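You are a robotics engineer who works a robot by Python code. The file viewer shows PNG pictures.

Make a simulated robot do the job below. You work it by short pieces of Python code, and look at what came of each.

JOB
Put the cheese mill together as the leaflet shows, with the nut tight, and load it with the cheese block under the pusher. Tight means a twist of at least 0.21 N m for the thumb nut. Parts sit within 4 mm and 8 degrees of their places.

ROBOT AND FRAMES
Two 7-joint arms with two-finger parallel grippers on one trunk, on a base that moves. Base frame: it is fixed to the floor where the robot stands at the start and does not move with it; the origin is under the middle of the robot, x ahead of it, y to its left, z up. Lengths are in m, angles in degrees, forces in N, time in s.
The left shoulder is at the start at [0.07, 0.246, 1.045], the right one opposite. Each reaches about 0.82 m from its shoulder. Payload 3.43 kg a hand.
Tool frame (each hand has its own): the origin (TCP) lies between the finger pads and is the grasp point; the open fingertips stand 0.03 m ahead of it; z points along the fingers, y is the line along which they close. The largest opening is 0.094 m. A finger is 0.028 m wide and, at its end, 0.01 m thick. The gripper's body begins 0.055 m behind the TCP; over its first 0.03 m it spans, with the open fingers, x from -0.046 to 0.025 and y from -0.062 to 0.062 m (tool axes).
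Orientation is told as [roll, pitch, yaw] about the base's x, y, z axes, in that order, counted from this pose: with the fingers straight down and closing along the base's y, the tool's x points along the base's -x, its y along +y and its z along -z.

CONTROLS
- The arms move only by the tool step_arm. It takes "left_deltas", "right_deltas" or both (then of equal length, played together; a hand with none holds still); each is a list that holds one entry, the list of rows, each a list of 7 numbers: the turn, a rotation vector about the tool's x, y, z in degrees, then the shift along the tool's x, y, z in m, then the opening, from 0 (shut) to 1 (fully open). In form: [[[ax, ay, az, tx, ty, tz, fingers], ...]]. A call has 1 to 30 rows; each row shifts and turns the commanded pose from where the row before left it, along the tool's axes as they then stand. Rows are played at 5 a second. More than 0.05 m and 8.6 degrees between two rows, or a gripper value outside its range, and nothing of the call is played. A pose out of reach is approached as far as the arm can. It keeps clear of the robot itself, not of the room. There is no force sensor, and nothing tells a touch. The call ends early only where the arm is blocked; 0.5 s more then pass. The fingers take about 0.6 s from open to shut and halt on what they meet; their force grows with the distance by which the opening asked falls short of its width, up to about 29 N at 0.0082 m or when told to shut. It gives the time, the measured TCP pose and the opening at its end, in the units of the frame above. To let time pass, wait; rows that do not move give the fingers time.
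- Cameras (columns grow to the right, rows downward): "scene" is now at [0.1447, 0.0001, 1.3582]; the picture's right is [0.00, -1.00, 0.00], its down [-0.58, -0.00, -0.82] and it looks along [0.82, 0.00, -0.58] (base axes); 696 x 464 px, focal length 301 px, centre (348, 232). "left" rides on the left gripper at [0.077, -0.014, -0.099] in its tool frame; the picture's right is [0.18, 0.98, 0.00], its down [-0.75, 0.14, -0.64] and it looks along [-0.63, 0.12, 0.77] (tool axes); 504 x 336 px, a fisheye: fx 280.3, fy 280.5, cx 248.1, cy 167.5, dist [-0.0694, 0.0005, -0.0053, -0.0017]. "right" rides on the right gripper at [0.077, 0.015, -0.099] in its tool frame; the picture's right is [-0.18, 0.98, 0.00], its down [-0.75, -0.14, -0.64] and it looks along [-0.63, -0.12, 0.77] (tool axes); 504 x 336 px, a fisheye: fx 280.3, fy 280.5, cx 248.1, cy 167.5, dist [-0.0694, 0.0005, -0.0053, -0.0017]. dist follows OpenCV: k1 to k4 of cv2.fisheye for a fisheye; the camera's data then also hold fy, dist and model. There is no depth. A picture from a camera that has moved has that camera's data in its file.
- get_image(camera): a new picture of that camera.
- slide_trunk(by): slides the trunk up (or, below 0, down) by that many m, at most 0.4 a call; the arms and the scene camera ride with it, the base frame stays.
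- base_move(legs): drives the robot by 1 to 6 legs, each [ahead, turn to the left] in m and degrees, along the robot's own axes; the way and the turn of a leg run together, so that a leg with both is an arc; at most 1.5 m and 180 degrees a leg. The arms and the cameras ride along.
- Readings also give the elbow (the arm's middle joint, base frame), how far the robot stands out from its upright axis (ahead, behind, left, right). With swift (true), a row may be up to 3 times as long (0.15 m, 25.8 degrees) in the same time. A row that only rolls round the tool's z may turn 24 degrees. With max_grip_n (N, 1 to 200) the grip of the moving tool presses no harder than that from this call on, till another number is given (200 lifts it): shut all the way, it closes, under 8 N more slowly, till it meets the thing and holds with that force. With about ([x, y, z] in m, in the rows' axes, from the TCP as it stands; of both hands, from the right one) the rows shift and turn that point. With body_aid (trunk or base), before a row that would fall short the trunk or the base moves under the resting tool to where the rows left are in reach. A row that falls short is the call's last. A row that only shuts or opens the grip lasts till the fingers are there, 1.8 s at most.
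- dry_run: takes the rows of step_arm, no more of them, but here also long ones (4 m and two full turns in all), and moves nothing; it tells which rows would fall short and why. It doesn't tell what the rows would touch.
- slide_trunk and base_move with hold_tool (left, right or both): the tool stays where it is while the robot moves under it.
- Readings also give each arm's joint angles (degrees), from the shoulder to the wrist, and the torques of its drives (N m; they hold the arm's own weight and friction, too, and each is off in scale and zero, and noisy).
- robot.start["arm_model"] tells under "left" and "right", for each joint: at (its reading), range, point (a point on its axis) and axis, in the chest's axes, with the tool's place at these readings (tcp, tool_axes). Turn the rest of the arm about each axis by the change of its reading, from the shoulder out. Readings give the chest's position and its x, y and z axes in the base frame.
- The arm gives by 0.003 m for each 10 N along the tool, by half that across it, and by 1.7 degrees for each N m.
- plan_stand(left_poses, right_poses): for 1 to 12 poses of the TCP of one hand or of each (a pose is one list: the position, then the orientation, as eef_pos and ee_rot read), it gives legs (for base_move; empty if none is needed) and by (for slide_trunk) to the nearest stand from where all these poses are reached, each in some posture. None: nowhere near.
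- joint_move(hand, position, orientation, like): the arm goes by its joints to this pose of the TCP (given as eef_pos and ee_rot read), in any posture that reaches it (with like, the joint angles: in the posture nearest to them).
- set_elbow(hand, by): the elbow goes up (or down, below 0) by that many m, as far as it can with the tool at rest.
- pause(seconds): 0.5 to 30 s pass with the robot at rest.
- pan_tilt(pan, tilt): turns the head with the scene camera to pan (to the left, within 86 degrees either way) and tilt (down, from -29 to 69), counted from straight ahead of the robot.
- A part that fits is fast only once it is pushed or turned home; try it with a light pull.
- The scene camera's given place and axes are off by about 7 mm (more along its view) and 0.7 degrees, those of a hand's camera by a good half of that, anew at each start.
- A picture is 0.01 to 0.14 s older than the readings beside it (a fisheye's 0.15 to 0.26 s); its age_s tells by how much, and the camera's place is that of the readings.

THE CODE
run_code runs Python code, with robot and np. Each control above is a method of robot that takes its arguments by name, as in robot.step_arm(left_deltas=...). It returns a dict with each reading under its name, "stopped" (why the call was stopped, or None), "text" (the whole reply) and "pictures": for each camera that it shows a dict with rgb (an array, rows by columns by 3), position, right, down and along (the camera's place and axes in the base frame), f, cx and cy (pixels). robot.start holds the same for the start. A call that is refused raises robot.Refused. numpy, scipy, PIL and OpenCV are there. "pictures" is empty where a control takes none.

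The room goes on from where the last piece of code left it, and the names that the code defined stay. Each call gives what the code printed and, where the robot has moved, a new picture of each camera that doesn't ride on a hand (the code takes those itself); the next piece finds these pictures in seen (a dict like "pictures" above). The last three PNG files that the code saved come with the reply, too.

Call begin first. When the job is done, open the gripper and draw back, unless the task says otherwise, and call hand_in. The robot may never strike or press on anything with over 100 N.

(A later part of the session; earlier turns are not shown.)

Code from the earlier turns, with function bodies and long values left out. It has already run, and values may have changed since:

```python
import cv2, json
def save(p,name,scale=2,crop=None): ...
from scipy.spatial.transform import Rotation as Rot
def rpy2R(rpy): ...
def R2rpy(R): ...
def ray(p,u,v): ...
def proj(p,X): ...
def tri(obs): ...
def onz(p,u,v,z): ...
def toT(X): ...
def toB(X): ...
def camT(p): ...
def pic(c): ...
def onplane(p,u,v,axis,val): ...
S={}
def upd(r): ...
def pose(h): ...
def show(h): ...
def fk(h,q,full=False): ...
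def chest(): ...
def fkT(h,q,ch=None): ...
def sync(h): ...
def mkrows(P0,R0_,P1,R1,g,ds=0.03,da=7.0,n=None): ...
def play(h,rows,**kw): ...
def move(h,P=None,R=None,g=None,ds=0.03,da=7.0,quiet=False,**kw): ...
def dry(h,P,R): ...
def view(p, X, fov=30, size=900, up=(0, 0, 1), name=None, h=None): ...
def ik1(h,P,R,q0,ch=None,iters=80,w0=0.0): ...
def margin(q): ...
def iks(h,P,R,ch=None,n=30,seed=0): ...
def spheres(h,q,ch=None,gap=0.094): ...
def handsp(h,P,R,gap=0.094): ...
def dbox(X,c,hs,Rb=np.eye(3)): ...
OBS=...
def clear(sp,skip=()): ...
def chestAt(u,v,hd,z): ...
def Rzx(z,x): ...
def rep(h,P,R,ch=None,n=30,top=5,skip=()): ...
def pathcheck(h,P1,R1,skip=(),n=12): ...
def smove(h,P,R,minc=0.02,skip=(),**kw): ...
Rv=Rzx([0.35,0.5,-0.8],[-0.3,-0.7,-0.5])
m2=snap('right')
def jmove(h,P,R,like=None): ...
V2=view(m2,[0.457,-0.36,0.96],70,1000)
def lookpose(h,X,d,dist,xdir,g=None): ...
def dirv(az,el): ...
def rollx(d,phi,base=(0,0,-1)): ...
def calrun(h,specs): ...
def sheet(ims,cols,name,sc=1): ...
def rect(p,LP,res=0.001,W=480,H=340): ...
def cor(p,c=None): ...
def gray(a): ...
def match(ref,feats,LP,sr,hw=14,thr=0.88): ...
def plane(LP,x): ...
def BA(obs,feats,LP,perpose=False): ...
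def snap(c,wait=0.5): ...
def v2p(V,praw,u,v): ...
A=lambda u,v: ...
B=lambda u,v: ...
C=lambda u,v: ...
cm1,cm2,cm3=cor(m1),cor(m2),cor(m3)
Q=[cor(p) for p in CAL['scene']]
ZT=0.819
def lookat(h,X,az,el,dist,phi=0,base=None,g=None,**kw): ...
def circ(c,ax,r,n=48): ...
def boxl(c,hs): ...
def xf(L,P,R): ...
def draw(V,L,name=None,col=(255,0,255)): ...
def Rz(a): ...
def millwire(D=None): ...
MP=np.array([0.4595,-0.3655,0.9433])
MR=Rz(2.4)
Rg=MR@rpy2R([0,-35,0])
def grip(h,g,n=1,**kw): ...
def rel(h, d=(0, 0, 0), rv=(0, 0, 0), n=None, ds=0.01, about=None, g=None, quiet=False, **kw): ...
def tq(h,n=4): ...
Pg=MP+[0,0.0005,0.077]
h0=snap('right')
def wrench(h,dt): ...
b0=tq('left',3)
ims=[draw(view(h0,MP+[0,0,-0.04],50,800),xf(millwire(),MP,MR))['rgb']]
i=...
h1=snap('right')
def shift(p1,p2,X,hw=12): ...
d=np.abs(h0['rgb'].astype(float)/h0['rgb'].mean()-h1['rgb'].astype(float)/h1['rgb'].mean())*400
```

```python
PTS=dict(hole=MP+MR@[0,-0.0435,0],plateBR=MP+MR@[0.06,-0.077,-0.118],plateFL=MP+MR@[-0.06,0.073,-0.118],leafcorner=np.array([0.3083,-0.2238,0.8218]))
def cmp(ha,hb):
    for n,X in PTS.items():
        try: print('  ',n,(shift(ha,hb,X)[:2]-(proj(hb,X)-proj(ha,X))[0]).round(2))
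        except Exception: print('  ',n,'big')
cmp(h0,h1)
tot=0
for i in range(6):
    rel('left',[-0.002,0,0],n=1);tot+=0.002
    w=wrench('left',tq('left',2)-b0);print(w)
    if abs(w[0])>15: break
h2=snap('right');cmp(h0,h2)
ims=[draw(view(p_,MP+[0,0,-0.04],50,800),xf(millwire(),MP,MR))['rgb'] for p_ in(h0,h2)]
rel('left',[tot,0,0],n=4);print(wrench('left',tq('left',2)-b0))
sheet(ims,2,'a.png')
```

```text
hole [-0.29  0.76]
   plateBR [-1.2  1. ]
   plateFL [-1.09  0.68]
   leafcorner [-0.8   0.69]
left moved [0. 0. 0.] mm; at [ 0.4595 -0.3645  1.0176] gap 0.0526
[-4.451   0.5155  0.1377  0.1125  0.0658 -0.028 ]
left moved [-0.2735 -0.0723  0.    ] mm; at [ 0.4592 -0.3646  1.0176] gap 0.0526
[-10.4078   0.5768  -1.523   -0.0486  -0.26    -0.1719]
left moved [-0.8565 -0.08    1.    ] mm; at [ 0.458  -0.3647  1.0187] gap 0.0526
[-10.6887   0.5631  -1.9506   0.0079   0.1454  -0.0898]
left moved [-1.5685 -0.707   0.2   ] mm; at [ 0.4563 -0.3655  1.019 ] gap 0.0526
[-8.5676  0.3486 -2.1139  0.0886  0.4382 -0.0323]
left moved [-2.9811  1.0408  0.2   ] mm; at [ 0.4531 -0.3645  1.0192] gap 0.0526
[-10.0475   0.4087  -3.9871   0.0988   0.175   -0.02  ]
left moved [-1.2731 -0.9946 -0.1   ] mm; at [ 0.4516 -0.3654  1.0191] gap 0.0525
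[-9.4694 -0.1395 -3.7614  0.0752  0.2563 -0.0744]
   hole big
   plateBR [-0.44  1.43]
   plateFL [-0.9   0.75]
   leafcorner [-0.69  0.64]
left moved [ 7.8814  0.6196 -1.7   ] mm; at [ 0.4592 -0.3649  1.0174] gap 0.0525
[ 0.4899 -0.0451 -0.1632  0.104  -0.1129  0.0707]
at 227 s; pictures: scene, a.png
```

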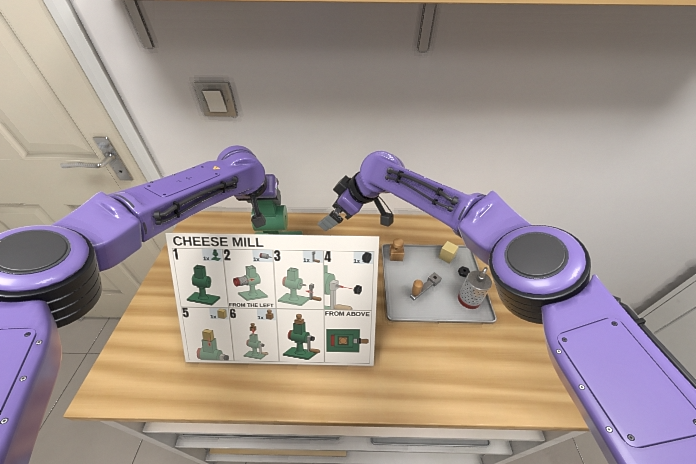

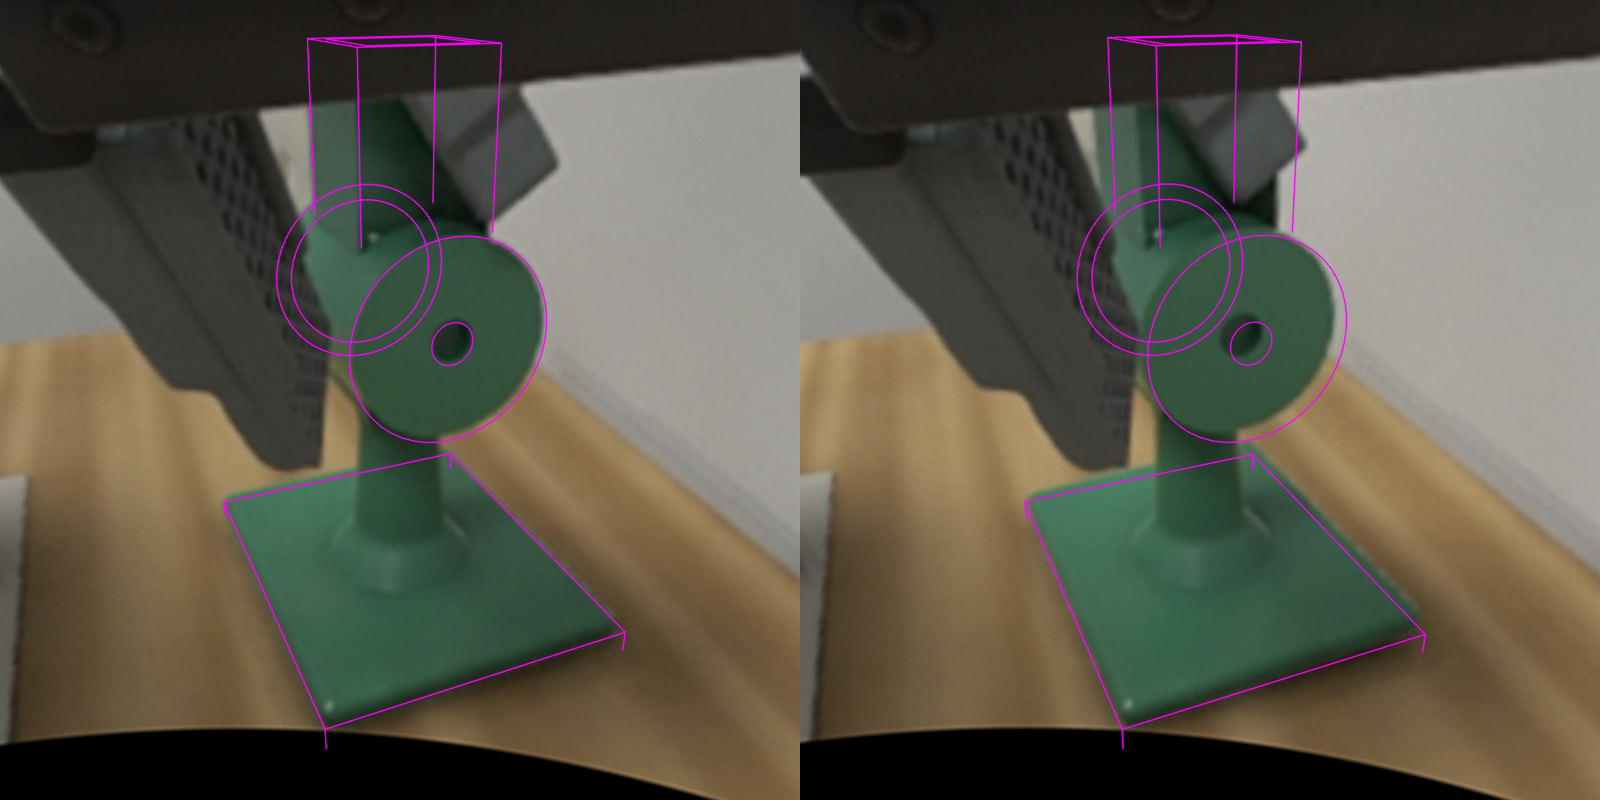

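```python
grip('left',1.0)
h3=snap('right');cmp(h0,h3)
smove('left',Pg+[0,0,0.09],Rg,skip=('mill',),ds=0.015)
smove('left',[0.25,-0.33,1.25],Rg)
smove('right',[0.36,-0.70,1.09],Rv)
smove('right',[0.15,-0.85,1.15],Rv)
for p_ in(q2,q1,q0):p_['cam']='scene'
Q2=cor(camT(q2));Q1=cor(camT(q1))
print('corner',onz(Q2,690/2,420/2,0),'sidewall',onz(Q2,430/2,505/2,0),onz(Q2,0,850/2,0),'bin',onz(Q2,310/2,700/2,0),onz(Q2,220/2,790/2,0),'door',onz(Q2,930/2,585/2,0),onz(Q2,710/2,430/2,0))
print('handle',tri([(Q2,1036/2,231/2),(Q[1],212/2,376/2)]))
# leaflet's back strut
print('strut foot L',tri([A(163,728),(cm2,*v2p(V2,m2,175,745)[1:])]),onz(*A(163,728),0.822),'R',onz(*C(848,598),0.822))
```

```text
left gap 0.0939
   hole [-1.05  0.77]
   plateBR [-1.25  0.57]
   plateFL [-1.08  0.71]
   leafcorner [-0.91  0.74]
path {'leaf': 0.034, 'table': 0.177, 'wall': 0.142, 'shelf': 0.034, 'drum': 0.456} margin 45 [103.  23.  70.  53. -73. -65.  54.]
left at [ 0.4581 -0.3661  1.1122] err [-0.0014 -0.0011  0.0019] [-0.1 -0.3 -0.1] gap 0.0939 q [103.1, 23.4, 69.5, 53.8, -74.0, -64.8, 54.4]
path {'leaf': 0.052, 'table': 0.275, 'wall': 0.161, 'shelf': 0.024, 'mill': 0.059, 'drum': 0.479} margin 35 [134.  57.  67. 109. -64. -90.  79.]
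left at [ 0.25   -0.3284  1.2485] err [ 0.      0.0016 -0.0015] [-0.1 -0.5 -0.1] gap 0.0939 q [134.0, 57.4, 67.8, 109.2, -64.9, -89.6, 79.4]
path {'leaf': 0.029, 'table': 0.167, 'wall': 0.15, 'shelf': 0.076, 'mill': 0.111, 'drum': 0.14} margin 27 [114.  33.  55.  77. -34. -47. -28.]
right at [ 0.3596 -0.7001  1.0882] err [-0.0004 -0.0001 -0.0018] [ 0.2 -0.  -0.2] gap 0.0943 q [111.8, 33.9, 57.9, 77.3, -37.3, -48.1, -25.9]
path {'leaf': 0.038, 'table': 0.239, 'wall': 0.224, 'shelf': 0.083, 'mill': 0.276, 'drum': 0.14} margin 19 [148.  90.  44. 125. -48. -76.  -9.]
right at [ 0.1517 -0.851   1.1513] err [ 0.0017 -0.001   0.0013] [ 0.3 -0.   0.2] gap 0.0943 q [148.6, 89.5, 44.1, 124.4, -47.8, -76.5, -9.6]
corner [0.6668 0.9107 0.    ] sidewall [-0.054   1.2875  0.    ] [-1.1413  1.2872  0.    ] bin [-0.5657  1.0624  0.    ] [-0.7944  1.0417  0.    ] door [0.6463 0.0577 0.    ] [0.6763 0.8365 0.    ]
handle (array([0.5944, 0.2418, 1.0183]), [0.0002, 0.0002])
strut foot L (array([ 0.2939, -0.2919,  0.8141]), [0.0005, 0.0005]) [ 0.2955 -0.3035  0.822 ] R [ 0.2885 -0.5591  0.822 ]
at 237 s; pictures: scene
```

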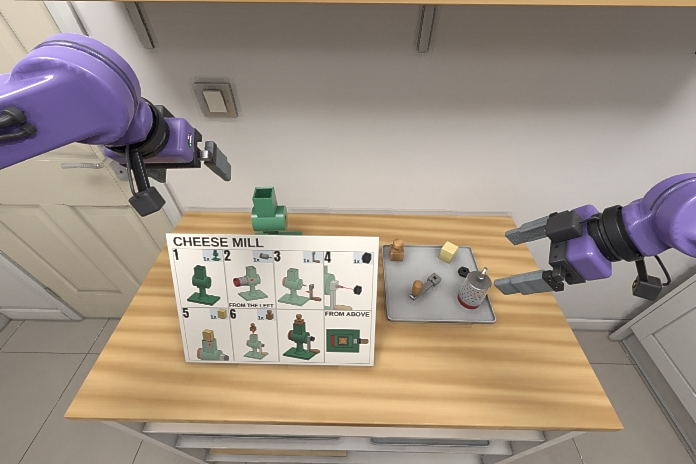

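```python
def basepose():
    x,y,hd=S['robot x, y, heading'];p_=toT([x,y,0]);return p_[0],p_[1],(hd-30.2+180)%360-180
print(basepose())
upd(robot.base_move(legs=[[-0.35,0]]))
c,Cc=chest()
smove('left',c+[0.40,0.17,0.0],rpy2R([0,-30,-15]))
smove('right',c+[0.40,-0.17,0.0],rpy2R([0,-30,15]))
upd(robot.pause(seconds=0.5));print(S['stands out'],basepose());show('left');show('right')
def turn_to(hd):
    a=(hd-basepose()[2]+180)%360-180
    if abs(a)>0.4: upd(robot.base_move(legs=[[0,float(a)]]))
def drive_to(u,v,back=False):
    u0,v0,_=basepose();a=np.degrees(np.arctan2(v-v0,u-u0))+(180 if back else 0)
    turn_to(a);u0,v0,_=basepose();d=float(np.hypot(u-u0,v-v0))
    upd(robot.base_move(legs=[[-d if back else d,0]]));print('base',np.round(basepose(),3))
drive_to(-0.65,0.55)
drive_to(-0.15,0.55)
turn_to(-70);print(basepose(),S['stands out'])
upd(robot.pan_tilt(pan=15,tilt=50))
```

```text
(np.float64(-0.3037770832154805), np.float64(-0.5770086859944962), -0.09999999999999432)
path {'leaf': 0.365, 'table': 0.406, 'wall': 0.711, 'shelf': 0.46, 'mill': 0.535, 'drum': 0.625} margin 9 [142.  64.  72. 135. -50. -93.  83.]
left at [-0.2493 -0.4099  1.23  ] err [-0.0013 -0.0009  0.0005] [-0.1 -0.3  0.1] gap 0.0939 q [144.0, 64.1, 70.6, 135.3, -50.1, -92.6, 83.1]
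path {'leaf': 0.428, 'table': 0.342, 'wall': 0.768, 'shelf': 0.533, 'mill': 0.716, 'drum': 0.417} margin 7 [163.  59.  52. 135. -48. -82.  77.]
right at [-0.2476 -0.748   1.226 ] err [ 0.0005  0.001  -0.0035] [-0.1 -0.2 -0.2] gap 0.0943 q [153.8, 62.3, 60.1, 135.8, -50.1, -87.3, 80.4]
[0.441, 0.272, 0.562, 0.561] (np.float64(-0.6504016302367684), np.float64(-0.5799486523696334), -0.09999999999999432)
left P [-0.2495 -0.4096  1.2299] rpy [ -0.1 -30.2 -15. ] gap 0.0939 q [143.9, 64.1, 70.5, 135.3, -50.1, -92.6, 83.0] elb [-0.4841 -0.0871  1.3466]
right P [-0.2475 -0.7478  1.2261] rpy [ -0.2 -30.1  15. ] gap 0.0943 q [153.7, 62.4, 60.1, 135.8, -50.1, -87.3, 80.2] elb [-0.4978 -1.0658  1.3654]
base [-0.648  0.564 89.9  ]
base [-0.142  0.55  -1.9  ]
(np.float64(-0.1462474050932486), np.float64(0.5504792698217539), -69.8) [0.441, 0.272, 0.562, 0.561]
at 267 s; pictures: scene
```

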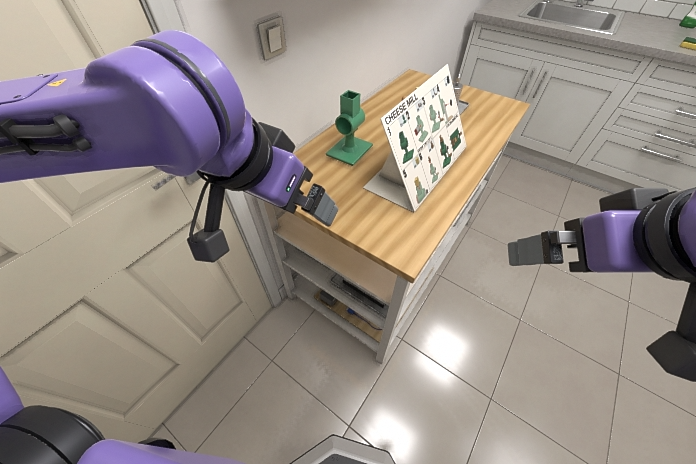

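```python
s=snap('scene',0)
print('FL',onz(s,413,279,ZT),onz(Q[1],183/2,785/2,ZT),'leaf FL',onz(s,414,211,ZT),onz(Q[1],404/2,696/2,ZT),'foot BL',onz(s,363,189,ZT+.002),'edge',onz(s,340,234,ZT))
print('leaf TL',tri([(s,381,118.5),(Q[1],396/2,456/2)]))
OBS['door']=(np.array([0.6,0.2,1.02]),np.array([0.02,0.09,0.03]),np.eye(3))
OBS['strut']=(np.array([0.26,-0.43,0.92]),np.array([0.035,0.135,0.10]),np.eye(3))
def Rfork(yaw,pitch=2): return Rz(yaw)@Rzx([0,-np.cos(np.radians(pitch)),-np.sin(np.radians(pitch))],[0,0,1])
for zc in(1.05,1.15,1.24):
    ch=chestAt(-0.03,0.31,-80,zc);print('z',zc)
    for P in([0.4595,-0.362,0.889],[0.45,-0.095,0.905],[0.065,-0.095,0.905]):
        rep('left',P,Rfork(2.4),ch,n=25,top=3,skip=('mill','table'));print()
save(s,'s.png',2)
```

```text
FL [ 0.0119 -0.0039  0.819 ] [ 0.0076 -0.0146  0.819 ] leaf FL [ 0.1197 -0.2247  0.819 ] [ 0.1173 -0.2155  0.819 ] foot BL [ 0.3034 -0.2162  0.821 ] edge [ 0.2557 -0.018   0.819 ]
leaf TL (array([ 0.265 , -0.2218,  1.0836]), [0.0003, 0.0003])
z 1.05
[ 90.  54.  64.  75. 133. -30. -17.] m 31 ('door', 0.043) elb [0.47 0.13 1.04]
[ 64.  55. 103.  75. -58.  18. 129.] m 43 ('door', 0.043) elb [0.47 0.15 0.97]
[ 67.  56.  98.  75. -60.  19. 132.] m 40 ('door', 0.041) elb [0.47 0.15 0.98]

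[ 98. 111.  57. 130. 122. -25. -37.] m 14 ('door', 0.05) elb [0.49 0.41 1.02]
[ 11. 113. 130. 130. 130. -54.  -8.] m 14 ('door', 0.043) elb [0.5  0.33 1.14]
[126. 123.  37. 130. 144. -11. -77.] m 14 ('door', 0.083) elb [0.46 0.43 0.95]

[-30.  -7. 137. 137. -70.  37.  20.] m 7 ('leaf', 0.086) elb [0.15 0.39 0.79]
[ 16.  27. 113. 137. 154. -89. -90.] m 7 ('leaf', 0.086) elb [0.35 0.22 0.8 ]
[ 62.  32.  80. 137. -75. 123.  47.] m 7 ('leaf', 0.086) elb [0.39 0.08 0.92]

z 1.15
[ 76.  45.  65.  60. 122. -39.  -0.] m 42 ('door', 0.075) elb [0.44 0.11 1.08]
[ 77.  45.  62.  60. 124. -40.   1.] m 40 ('door', 0.076) elb [0.44 0.1  1.09]
[ 88.  38.  39.  60. 138. -50.  10.] m 26 ('strut', 0.095) elb [0.43 0.08 1.12]

[132.  59. -15. 118. 143. -85.   9.] m 21 ('door', 0.055) elb [0.5  0.21 1.22]
[114. 101.  24. 118. -92.  43. 140.] m 26 ('door', 0.035) elb [0.5  0.36 1.11]
[ 82.  95.  53. 118. 115. -50. -14.] m 26 ('door', 0.032) elb [0.51 0.34 1.13]

[ 28.  34.  95. 124. -86.  95.  59.] m 20 ('leaf', 0.086) elb [0.38 0.19 0.92]
[  4.  28. 116. 124. 134. -74. -82.] m 20 ('leaf', 0.086) elb [0.34 0.27 0.88]
[ 49.  32.  77. 124. -83. 111.  61.] m 20 ('leaf', 0.086) elb [0.39 0.12 0.97]

z 1.24
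[ 63.  29.  62.  33. 115. -47.  20.] m 31 ('strut', 0.095) elb [0.38 0.08 1.11]
[ 69.  25.  38.  33. 136. -53.  25.] m 28 ('strut', 0.095) elb [0.37 0.06 1.12]
[ 46.  29. 120.  33.  55. -31.  22.] m 27 ('strut', 0.095) elb [0.38 0.11 1.07]

[ 85.  74.  32. 103. -95.  76. 139.] m 33 ('door', 0.043) elb [0.51 0.24 1.21]
[ 64.  79.  57. 103. 120. -69.  -3.] m 41 ('door', 0.041) elb [0.51 0.27 1.19]
[ 55.  80.  67. 103. -98.  67. 140.] m 32 ('door', 0.041) elb [0.51 0.28 1.19]

[ 60.  21.  55. 108. -83. 124.  75.] m 36 ('leaf', 0.086) elb [0.34 0.07 1.09]
[ 42.  29.  73. 108. -88. 107.  74.] m 36 ('leaf', 0.086) elb [0.37 0.13 1.04]
[ 31.  31.  85. 108. -91.  96.  74.] m 36 ('leaf', 0.086) elb [0.37 0.17 1.01]
at 267 s; pictures: s.png
```

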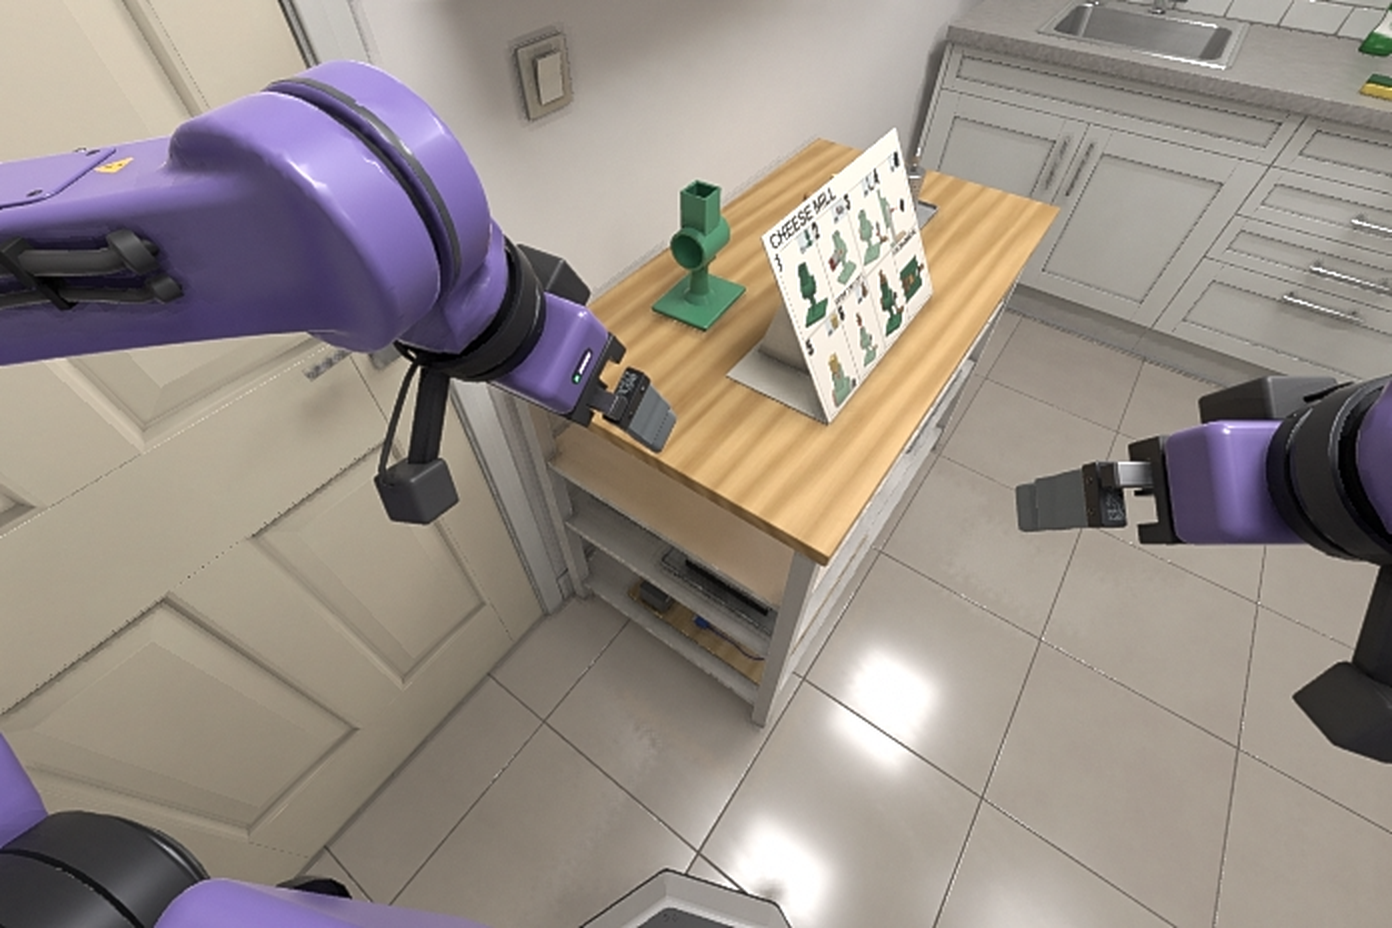

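```python
OBS['table']=(np.array([0.32,-0.565,ZT-0.4]),np.array([0.31,0.55,0.40]),np.eye(3))
upd(robot.slide_trunk(by=-0.03));print(chest()[0])
Pf=np.array([0.27,0.03,1.08])
sol=rep('left',Pf,Rfork(2.4),n=40,top=10)
d=dirv(5,0);Pr,Rr=lookpose('right',Pf+[0,0.10,0],d,0.33,[0,0,-1])
print(Pr);sr=rep('right',Pr,Rr,n=40,top=6)
```

```text
[-0.1447  0.5505  1.1982]
[110.  58.  47. 113. -45.  47. 119.] m 31 ('wall', 0.177) elb [0.39 0.49 1.24]
[ 85.  65.  77. 113. -39.  40. 104.] m 31 ('wall', 0.169) elb [0.4  0.51 1.18]
[ 67.  65.  97. 113. -34.  36.  94.] m 31 ('wall', 0.172) elb [0.39 0.52 1.14]
[ 87.  64.  75. 113. -39.  40. 105.] m 31 ('wall', 0.169) elb [0.4  0.51 1.18]
[114.  56.  42. 113. -46.  49. 122.] m 31 ('wall', 0.181) elb [0.38 0.49 1.25]
[128.  41.  22. 113. -48.  59. 138.] m 31 ('leaf', 0.205) elb [0.35 0.45 1.32]
[ 84.  65.  79. 113. -38.  39. 103.] m 31 ('wall', 0.169) elb [0.4  0.51 1.18]
[ 59.  64. 106. 113. -31.  35.  89.] m 31 ('wall', 0.175) elb [0.39 0.53 1.13]
[ 56.  64. 110. 113. -30.  34.  87.] m 31 ('wall', 0.177) elb [0.39 0.53 1.12]
[ 91.  64.  71. 113. -40.  41. 107.] m 31 ('wall', 0.17) elb [0.4  0.51 1.19]
[0.0631 0.105  1.1132]
[ 91.  44.  87. 110. -51. -28. -26.] m 34 ('table', 0.267) elb [-0.44  0.12  1.2 ]
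[118.  37.  57. 110.  13. -17. -82.] m 34 ('table', 0.267) elb [-0.42  0.14  1.3 ]
[111.  40.  65. 110. -12. -18. -61.] m 34 ('table', 0.267) elb [-0.43  0.13  1.27]
[ 84.  44.  94. 110. -58. -32. -21.] m 34 ('table', 0.267) elb [-0.44  0.12  1.18]
[122.  35.  52. 110.  29. -19. -95.] m 34 ('table', 0.267) elb [-0.41  0.14  1.32]
[121.  35.  53. 110.  25. -18. -92.] m 34 ('table', 0.267) elb [-0.41  0.14  1.31]
at 268 s; pictures: scene
```

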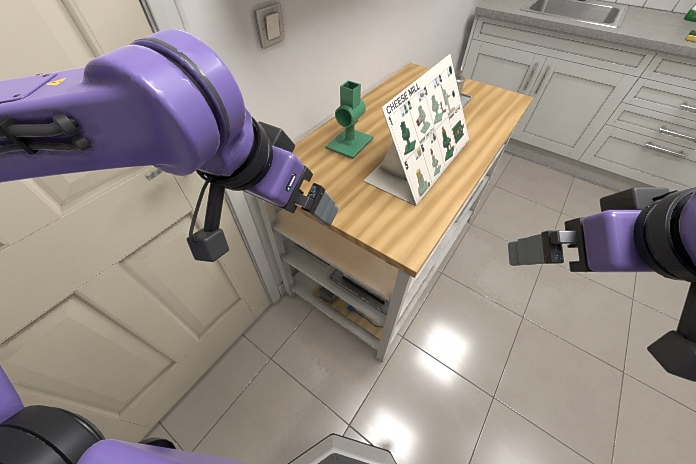

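```python
jmove('left',Pf,Rfork(2.4),[100,60,58,113,-42,44,112])
smove('right',Pr+[-0.04,0,0],Rr)
k1=snap('right');s=snap('scene',0)
P,R=pose('left')
def toolgrid(P,R):
    L=[np.array([[x,0,-0.30],[x,0,0.03]]) for x in(-0.08,-0.06,-0.04,0,0.06,0.1)]+[np.array([[-0.08,0,z],[0.1,0,z]]) for z in(0.03,0,-0.055,-0.1,-0.15,-0.19,-0.25)]
    return xf(L,P,R)
draw(view(k1,P+[0,0.11,0],75,1300,h=900),toolgrid(P,R),'r.png');
```

```text
left at [0.2693 0.03   1.0803] err [-0.0007 -0.      0.0003] [ 0.  -0.1 -0.2] q [98.6, 61.7, 60.6, 112.1, -43.2, 43.2, 113.1]
path {'leaf': 0.313, 'table': 0.279, 'wall': 0.568, 'shelf': 0.392, 'mill': 0.517, 'drum': 0.936, 'door': 0.524, 'strut': 0.393} margin 6 [ 91.  52.  86. 116. -46. -29. -32.]
right at [0.0223 0.1051 1.1143] err [-0.0008  0.0002  0.0011] [ 0.1  0.  -0.1] gap 0.0943 q [91.0, 51.7, 86.5, 115.6, -45.9, -29.0, -31.5]
at 275 s; pictures: scene, r.png
```

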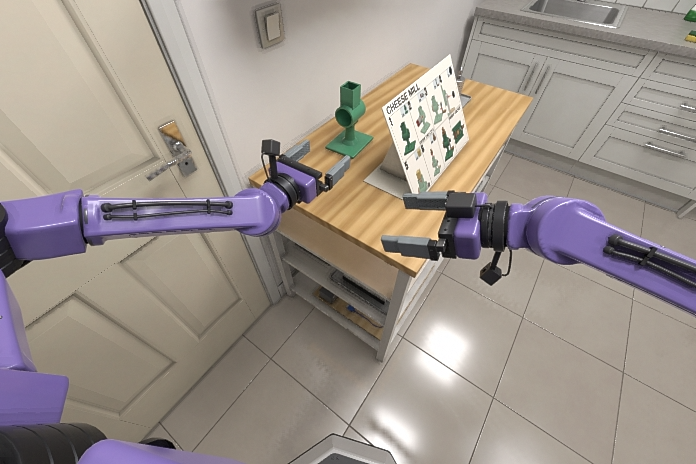

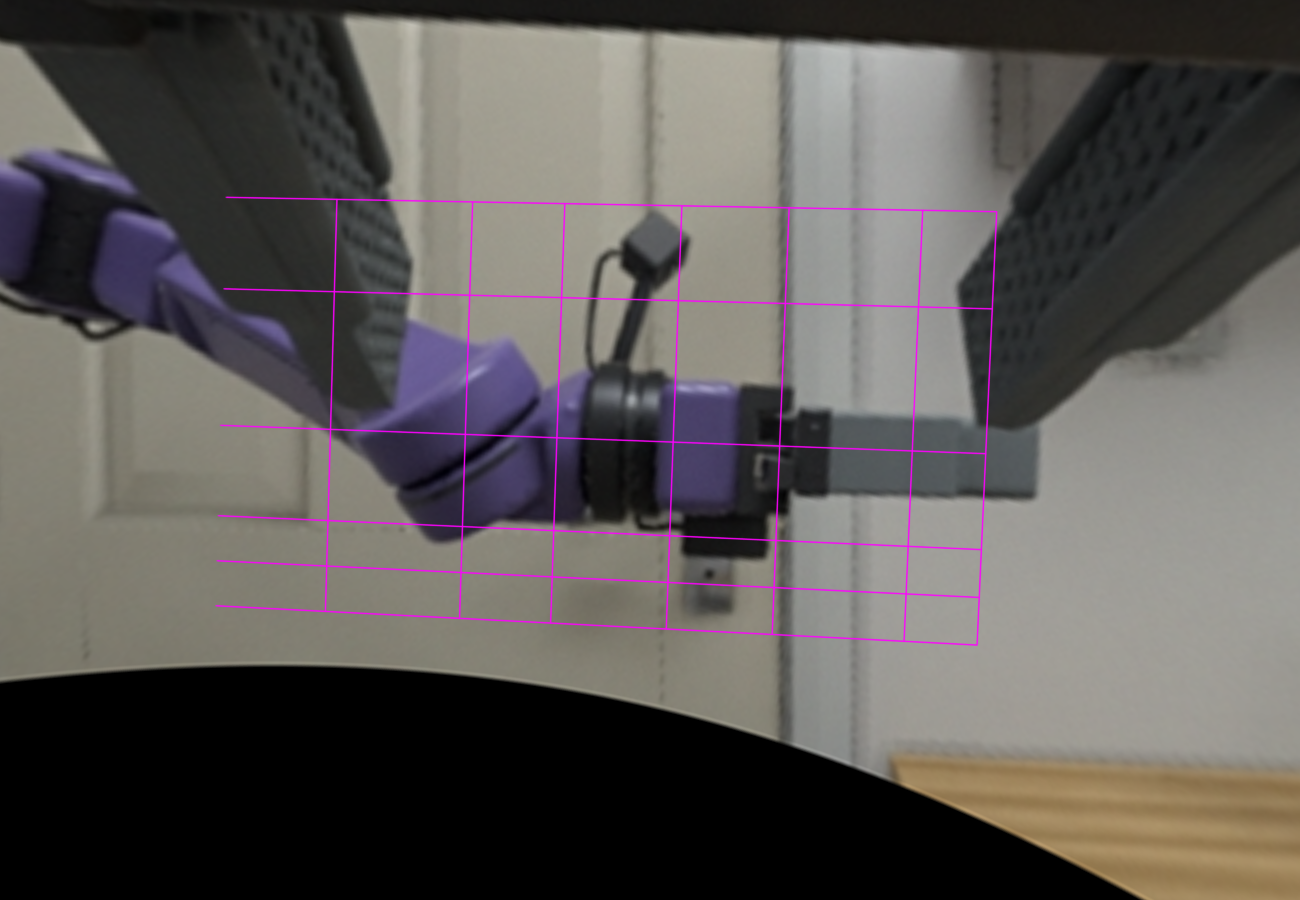

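```python
c,Cc=chest()
smove('right',c+Cc@[0.42,-0.25,-0.05],Cc@rpy2R([0,-35,20]))
smove('left',c+Cc@[0.46,0.25,-0.10],Rfork(12.4))
drive_to(-0.03,0.31);turn_to(-80);print(basepose(),chest()[0])
upd(robot.pan_tilt(pan=25,tilt=50))
show('left')
def track(h,wps,ch=None,q=None,skip=('mill',),n=6,gap=0.094):
    q=np.array(S[h+'_joint angles']) if q is None else np.array(q);P0,R0_=fkT(h,q,ch)[:2]
    for P1,R1 in wps:
        rv=Rot.from_matrix(R0_.T@R1).as_rotvec();w={};mm=999
        for t in np.linspace(0,1,n+1)[1:]:
            q2=ik1(h,P0+(np.array(P1)-P0)*t,R0_@Rot.from_rotvec(rv*t).as_matrix(),q,ch)
            if q2 is None: print('fail',P1,t);return
            q=q2;mm=min(mm,margin(q))
            for k,v in clear(spheres(h,q,ch,gap),skip).items(): w[k]=min(w.get(k,9),v)
        print(np.round(P1,3),q.round(0),'m',round(mm),sorted(w.items(),key=lambda kv:kv[1])[:3],'elb',fkT(h,q,ch)[2][3].round(2))
        P0,R0_=np.array(P1),R1
    return q
Rf=Rfork(2.4)
track('left',[([0.44,-0.18,0.95],Rf),([0.452,-0.22,0.889],Rf),([0.4595,-0.362,0.889],Rf),([0.44,-0.105,0.905],Rf),([0.075,-0.105,0.905],Rfork(0))]);
```

```text
path {'leaf': 0.324, 'table': 0.28, 'wall': 0.595, 'shelf': 0.411, 'mill': 0.532, 'drum': 0.941, 'door': 0.551, 'strut': 0.401} margin 4 [141.  87.  62. 140. -65. -88.  61.]
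right at [-0.2377  0.0693  1.1493] err [-0.     -0.0016 -0.    ] [-0.1 -0.2  0.4] gap 0.0943 q [139.6, 87.8, 63.1, 139.7, -64.9, -87.2, 59.3]
ik fails at 0.8333333333333333
Traceback (most recent call last):
  File "code46", line 4, in <module>
    smove('left',c+Cc@[0.46,0.25,-0.10],Rfork(12.4))
    ~~~~~^^^^^^^^^^^^^^^^^^^^^^^^^^^^^^^^^^^^^^^^^^^
  File "code13", line 17, in smove
    if c is None or c<minc: raise Exception('path not clear')
                            ^^^^^^^^^^^^^^^^^^^^^^^^^^^^^^^^^
Exception: path not clear
at 277 s; pictures: scene
```

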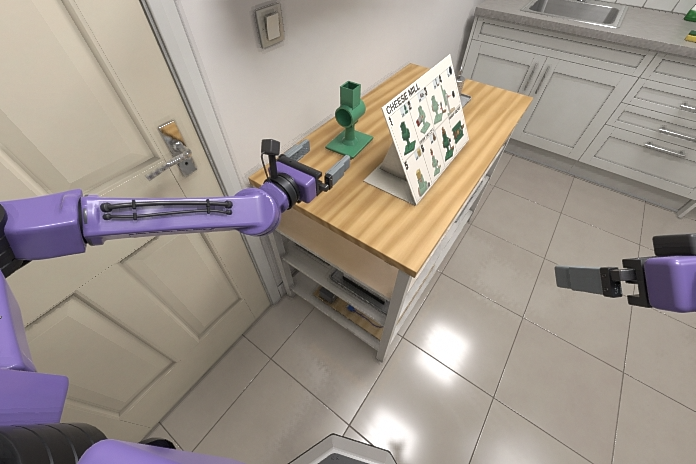

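```python
smove('left',c+Cc@[0.53,0.32,-0.16],Rfork(12.4))
drive_to(-0.03,0.31);turn_to(-80);print(basepose(),chest()[0])
upd(robot.pan_tilt(pan=25,tilt=50))
show('left')
def track(h,wps,ch=None,q=None,skip=('mill',),n=6,gap=0.094):
    q=np.array(S[h+'_joint angles']) if q is None else np.array(q);P0,R0_=fkT(h,q,ch)[:2]
    for P1,R1 in wps:
        rv=Rot.from_matrix(R0_.T@R1).as_rotvec();w={};mm=999
        for t in np.linspace(0,1,n+1)[1:]:
            q2=ik1(h,P0+(np.array(P1)-P0)*t,R0_@Rot.from_rotvec(rv*t).as_matrix(),q,ch)
            if q2 is None: print('fail',P1,t);return
            q=q2;mm=min(mm,margin(q))
            for k,v in clear(spheres(h,q,ch,gap),skip).items(): w[k]=min(w.get(k,9),v)
        print(np.round(P1,3),q.round(0),'m',round(mm),sorted(w.items(),key=lambda kv:kv[1])[:3],'elb',fkT(h,q,ch)[2][3].round(2))
        P0,R0_=np.array(P1),R1
    return q
Rf=Rfork(2.4)
track('left',[([0.44,-0.18,0.95],Rf),([0.452,-0.22,0.889],Rf),([0.4595,-0.362,0.889],Rf),([0.44,-0.105,0.905],Rf),([0.075,-0.105,0.905],Rfork(0))]);
```

```text
path {'leaf': 0.214, 'table': 0.24, 'wall': 0.165, 'shelf': 0.229, 'mill': 0.342, 'drum': 0.877, 'door': 0.181, 'strut': 0.307} margin 16 [ 95.  89.  55. 128. -57.  47. 111.]
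left at [0.3365 0.1634 1.0378] err [ 0.0009  0.0007 -0.0015] [-0.   0.1 -0.1] gap 0.0939 q [96.1, 88.7, 54.0, 128.6, -57.6, 47.5, 111.5]
base [ -0.031   0.31  -64.3  ]
(np.float64(-0.029999210398003733), np.float64(0.3114636694311173), -80.1) [-0.0304  0.3087  1.2003]
left P [ 0.3746 -0.1581  1.0386] rpy [ 1.5 87.9 94.1] gap 0.0939 q [96.1, 88.4, 53.9, 128.7, -57.2, 48.4, 110.7] elb [0.5162 0.2963 1.1855]
[ 0.44 -0.18  0.95] [ 88.  78.  49. 107. -79.  53. 136.] m 19 [('door', 0.047), ('wall', 0.05), ('leaf', 0.08)] elb [0.51 0.25 1.18]
[ 0.452 -0.22   0.889] [ 80.  62.  49.  89. -82.  61. 145.] m 27 [('table', 0.017), ('door', 0.045), ('wall', 0.054)] elb [0.49 0.18 1.15]
[ 0.46  -0.362  0.889] [ 75.  36.  52.  49. -77.  48. 167.] m 5 [('table', 0.017), ('door', 0.051), ('wall', 0.08)] elb [0.41 0.08 1.12]
[ 0.44  -0.105  0.905] [ 82.  83.  44. 110. -93.  64. 137.] m 15 [('table', 0.019), ('door', 0.04), ('wall', 0.051)] elb [0.51 0.28 1.17]
[ 0.075 -0.105  0.905] [ 59.  29.  62. 117. -81. 114.  74.] m 21 [('table', 0.041), ('wall', 0.053), ('door', 0.056)] elb [0.38 0.08 1.05]
at 285 s; pictures: scene
```

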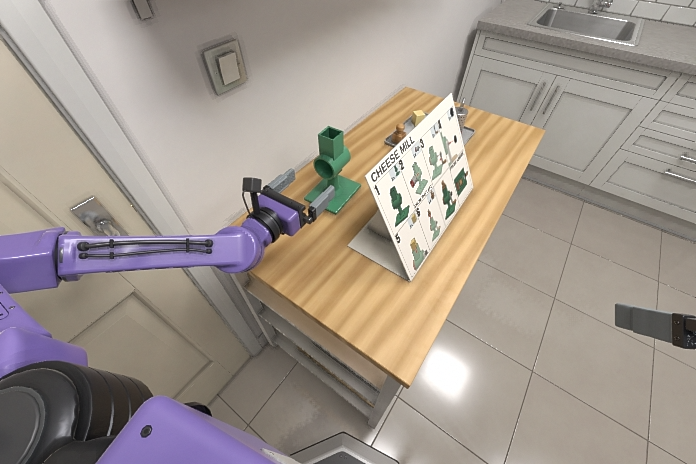

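```python
upd(robot.slide_trunk(by=-0.025))
smove('left',[0.445,-0.19,0.95],Rf)
smove('left',[0.453,-0.22,0.905],Rf,minc=0.01)
f1=snap('left');draw(view(f1,MP+[0,0,-0.03],60,1000),xf(millwire(),MP,MR),'l.png');
dry('left',[0.4595,-0.362,0.889],Rf);
smove('right',[0.0,-0.12,1.05],rpy2R([0,-50,-20]))
```

```text
path {'leaf': 0.085, 'table': 0.079, 'wall': 0.049, 'shelf': 0.24, 'mill': 0.096, 'drum': 0.646, 'door': 0.041, 'strut': 0.107} margin 17 [ 91.  80.  51. 108. -76.  48. 136.]
left at [ 0.4439 -0.1914  0.9498] err [-0.0011 -0.0014 -0.0002] [-0.   0.1  0.3] gap 0.0939 q [91.5, 79.6, 50.6, 108.5, -74.8, 48.2, 135.0]
path {'leaf': 0.162, 'table': 0.033, 'wall': 0.051, 'shelf': 0.229, 'mill': 0.064, 'drum': 0.617, 'door': 0.038, 'strut': 0.11} margin 30 [ 85.  68.  50.  95. -79.  55. 142.]
left at [ 0.4542 -0.2199  0.9046] err [ 0.0012  0.0001 -0.0004] [ 0.1  0.1 -0.2] gap 0.0939 q [86.2, 68.6, 49.2, 95.7, -79.4, 54.4, 142.9]
every row is in reach
path {'leaf': 0.193, 'table': 0.204, 'wall': 0.584, 'shelf': 0.431, 'mill': 0.43, 'drum': 0.72, 'door': 0.566, 'strut': 0.245} margin 2 [117.  57.  63. 135. -96. -34.  36.]
right at [-0.0012 -0.1198  1.0511] err [-0.0012  0.0002  0.0011] [0.1 0.2 0. ] gap 0.0943 q [119.0, 57.1, 60.8, 135.3, -94.7, -33.3, 35.7]
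at 292 s; pictures: scene, l.png
```

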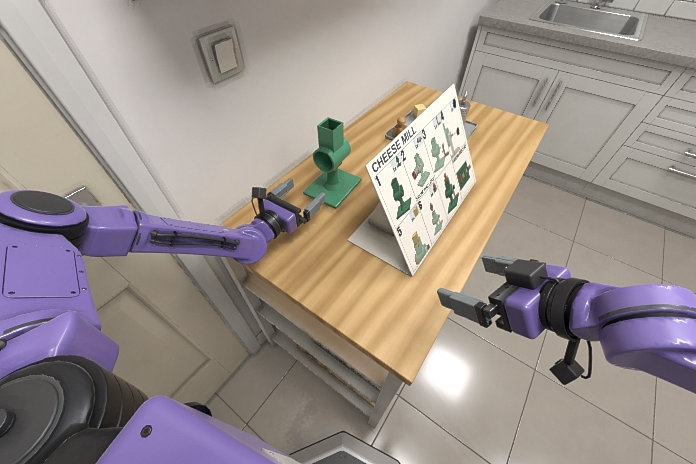

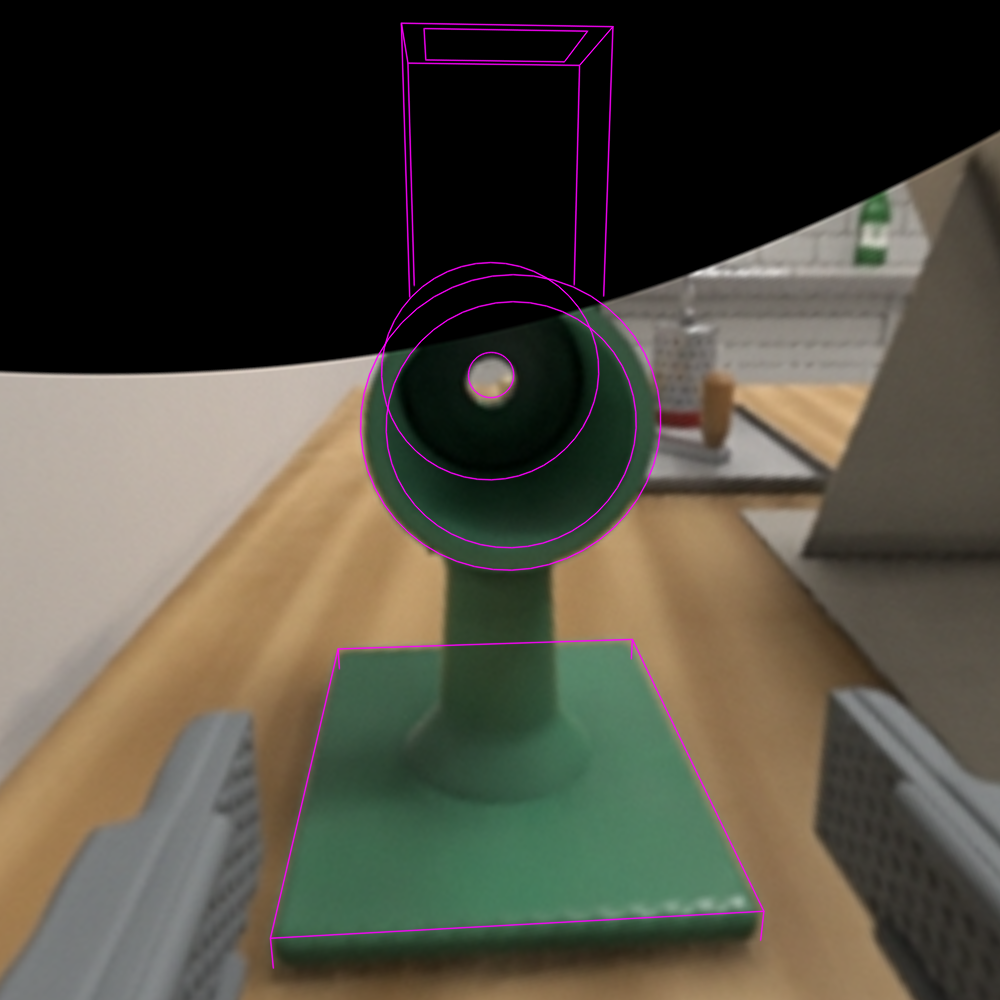

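```python
Vf=view(f1,MP+[0,0,-0.03],60,1000)
def inmill(V,u,v,axis,val):
    o,d=ray(V,u,v);o=MR.T@(o-MP);d=MR.T@d;return o+d*(val-o[axis])/d[axis]
for a_ in(0.015,0.02,0.025,0.03):print(a_,inmill(Vf,428,553,1,a_))
print('column',inmill(Vf,446,600,1,0),inmill(Vf,552,600,1,0),inmill(Vf,442,700,1,0),inmill(Vf,557,700,1,0))
sheet([view(h0,MP+[0,0,-0.04],25,700)['rgb'],view(cm3,MP+[0,0,-0.04],25,700)['rgb']],2,'a.png')
```

```text
0.015 [ 0.0212  0.015  -0.0404]
0.02 [ 0.0211  0.02   -0.0385]
0.025 [ 0.021   0.025  -0.0366]
0.03 [ 0.021   0.03   -0.0347]
column [ 0.0164  0.     -0.0614] [-0.0159  0.     -0.0624] [ 0.0183 -0.     -0.0954] [-0.0182  0.     -0.0969]
at 292 s; pictures: a.png
```

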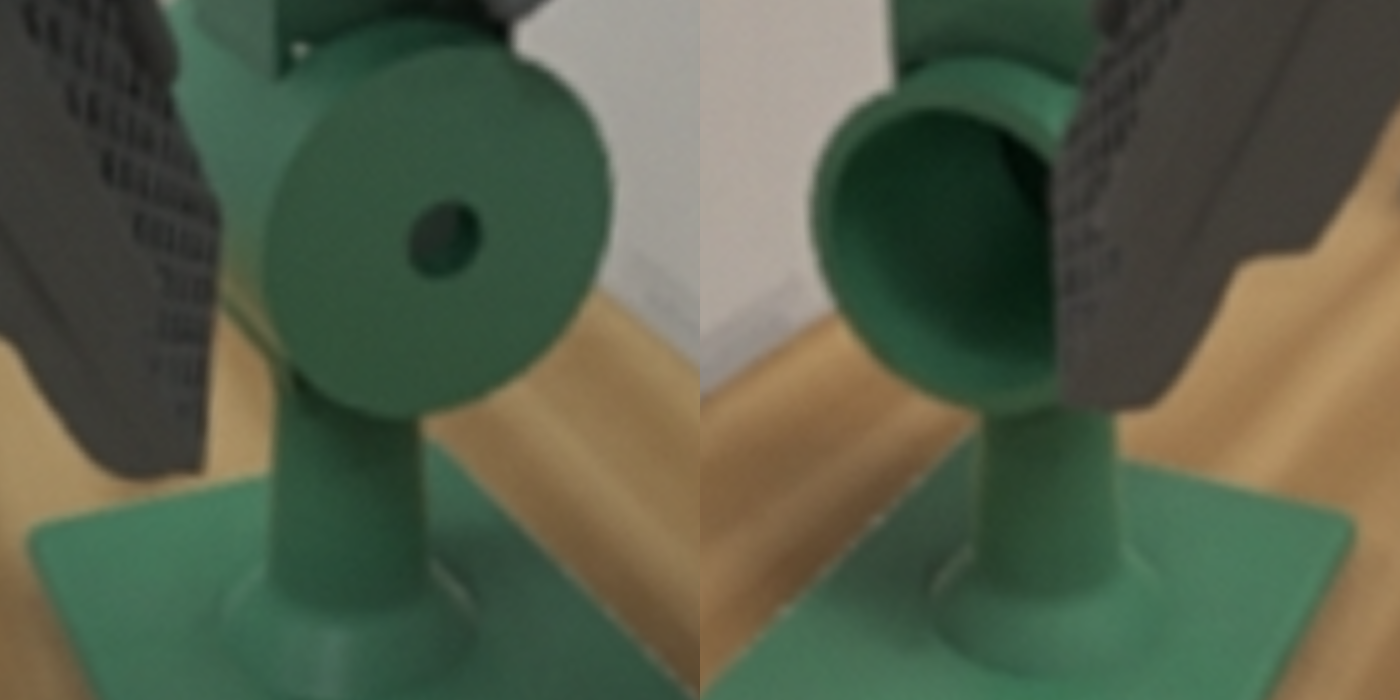

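```python
smove('left',[0.4545,-0.25,0.886],Rf,minc=0.008,skip=('mill',))
Pk=MP+MR@[0,0.003,0];Pk[2]=0.886
smove('left',Pk,Rf,minc=0.008,skip=('mill',),ds=0.012)
b0=tq('left',3)
grip('left',0.0)
print(wrench('left',tq('left',2)-b0))
for i in range(5):
    rel('left',[0,0,0.004],n=2)
    w=wrench('left',tq('left',2)-b0);print(w,pose('left')[0])
    if w[2]>42:break
f2=snap('left');s=snap('scene',0)
draw(view(s,MP+[0,0,-0.03],28,900),xf(millwire(),MP,MR),'s.png');
```

```text
path {'leaf': 0.189, 'table': 0.014, 'wall': 0.063, 'shelf': 0.214, 'drum': 0.588, 'door': 0.038, 'strut': 0.102} margin 26 [ 83.  60.  50.  86. -78.  56. 146.]
left at [ 0.4537 -0.2497  0.8881] err [-0.0008  0.0003  0.0021] [-0.   0.   0.1] gap 0.0939 q [83.3, 60.7, 49.6, 86.9, -77.8, 56.1, 145.8]
path {'leaf': 0.183, 'table': 0.014, 'wall': 0.079, 'shelf': 0.197, 'drum': 0.478, 'door': 0.048, 'strut': 0.094} margin 7 [ 78.  39.  52.  54. -76.  47. 165.]
left at [ 0.4601 -0.3624  0.8853] err [ 0.0008  0.0001 -0.0007] [-0.1 -0.   0.1] gap 0.0939 q [77.5, 39.0, 52.5, 54.0, -76.3, 46.5, 164.9]
left gap 0.039
[ 4.668  -1.2807 -0.9628 -0.0446 -0.033  -0.0873]
left moved [-0.0361  0.1367  0.1   ] mm; at [ 0.4589 -0.3635  0.8852] gap 0.039
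[ 3.5375 -1.5669  5.1286 -0.1546 -0.1693  0.4264] [ 0.459  -0.3634  0.8853]
left moved [0.  0.  0.1] mm; at [ 0.459  -0.3634  0.8854] gap 0.0388
[ 4.5793 -1.9567 10.4025 -0.348  -0.1416  0.1903] [ 0.4589 -0.3621  0.8852]
left moved [0. 0. 0.] mm; at [ 0.4589 -0.3621  0.8852] gap 0.0388
[ 4.0449 -0.4664 16.7899 -0.3271 -0.0474 -0.0406] [ 0.459  -0.362   0.8856]
left moved [ 0.3032 -0.8707  3.1   ] mm; at [ 0.4593 -0.3629  0.8887] gap 0.0385
[ 4.3863 -2.681  19.6779 -0.3908 -0.0444 -0.0586] [ 0.4593 -0.3629  0.8888]
left moved [ 4.6168 -2.8027  7.7   ] mm; at [ 0.4639 -0.3657  0.8965] gap 0.0383
[ 0.2301 -3.2051 28.9056 -0.8035 -0.0242  0.0045] [ 0.4616 -0.3651  0.8984]
at 309 s; pictures: scene, s.png
```

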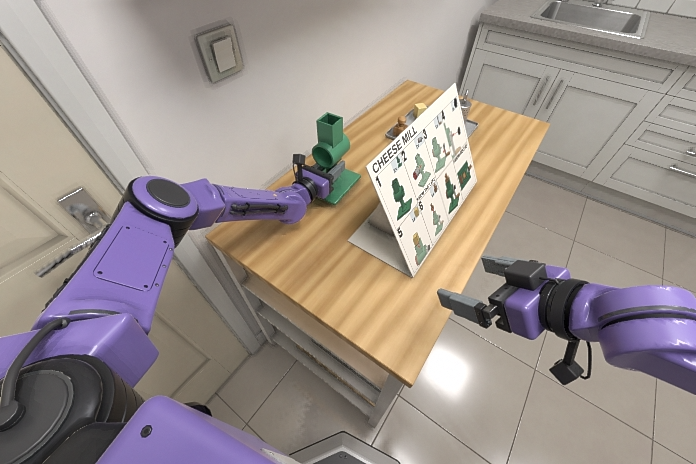

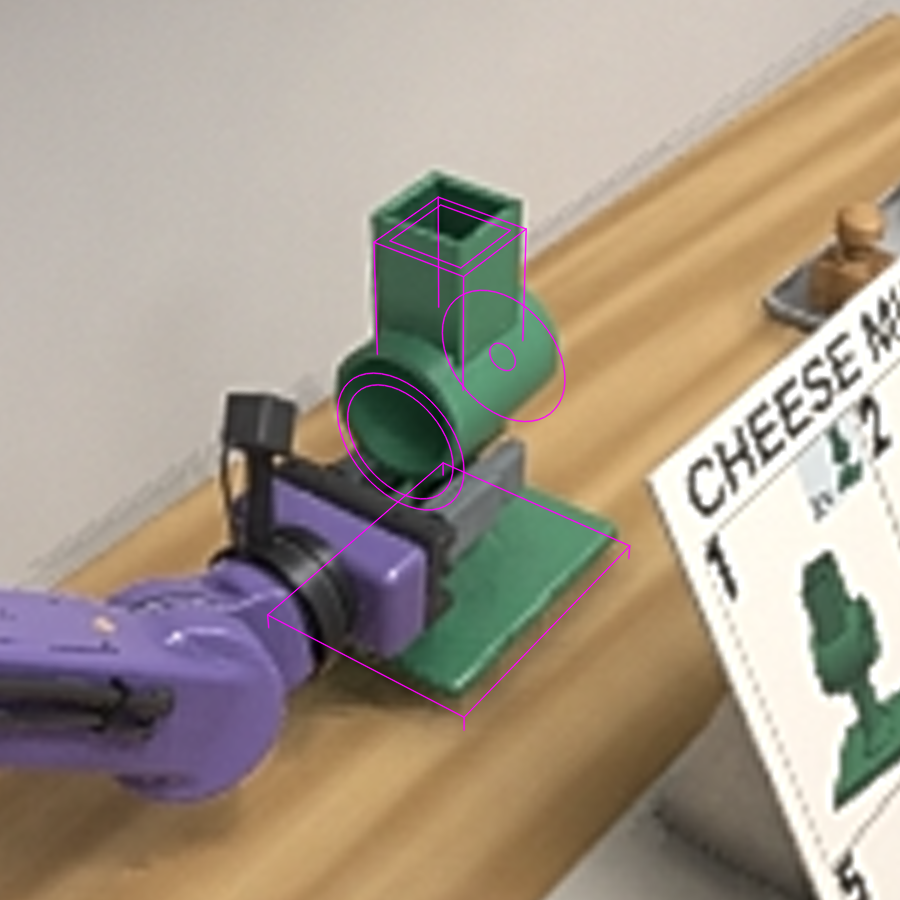

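```python
smove('right',[-0.20,-0.12,1.05],rpy2R([0,-45,10]),minc=0.02)
P,R=pose('left');print(R2rpy(R),Rot.from_matrix(R@Rf.T).as_rotvec(degrees=True))
f3=snap('left')
rel('left',[-0.02,0.26,0.002],rv=[0,0,-2.4],ds=0.01)
print(pose('left')[0],S['left_joint angles'])
f4=snap('left');s=snap('scene',0)
P,R=pose('left');Mc=P+[0,-0.003,0.057]
draw(view(s,Mc+[0,0,-0.03],45,900),xf(millwire(),Mc,np.eye(3)),'s.png');
sheet([f2['rgb'],f3['rgb'],f4['rgb']],3,'l.png')
```

```text
path {'leaf': 0.202, 'table': 0.202, 'wall': 0.601, 'shelf': 0.446, 'mill': 0.44, 'drum': 0.72, 'door': 0.583, 'strut': 0.254} margin 8 [118.  91.  64. 125. -27. -81. -41.]
right at [-0.2026 -0.1139  1.0527] err [-0.0026  0.0061  0.0027] [ 0.2 -0.3 -0.3] gap 0.0943 q [121.1, 93.6, 61.7, 126.0, -26.8, -82.4, -39.6]
[ 4.  87.3 96.1] [ 0.6855  0.2154 -0.2967]
left moved [-21.6931 260.9264   2.2   ] mm; at [ 0.4425 -0.1049  0.8996] gap 0.0387
[ 0.4425 -0.1049  0.8996] [84.8, 88.5, 45.1, 113.2, -95.5, 56.4, 140.9]
at 319 s; pictures: scene, s.png, l.png
```

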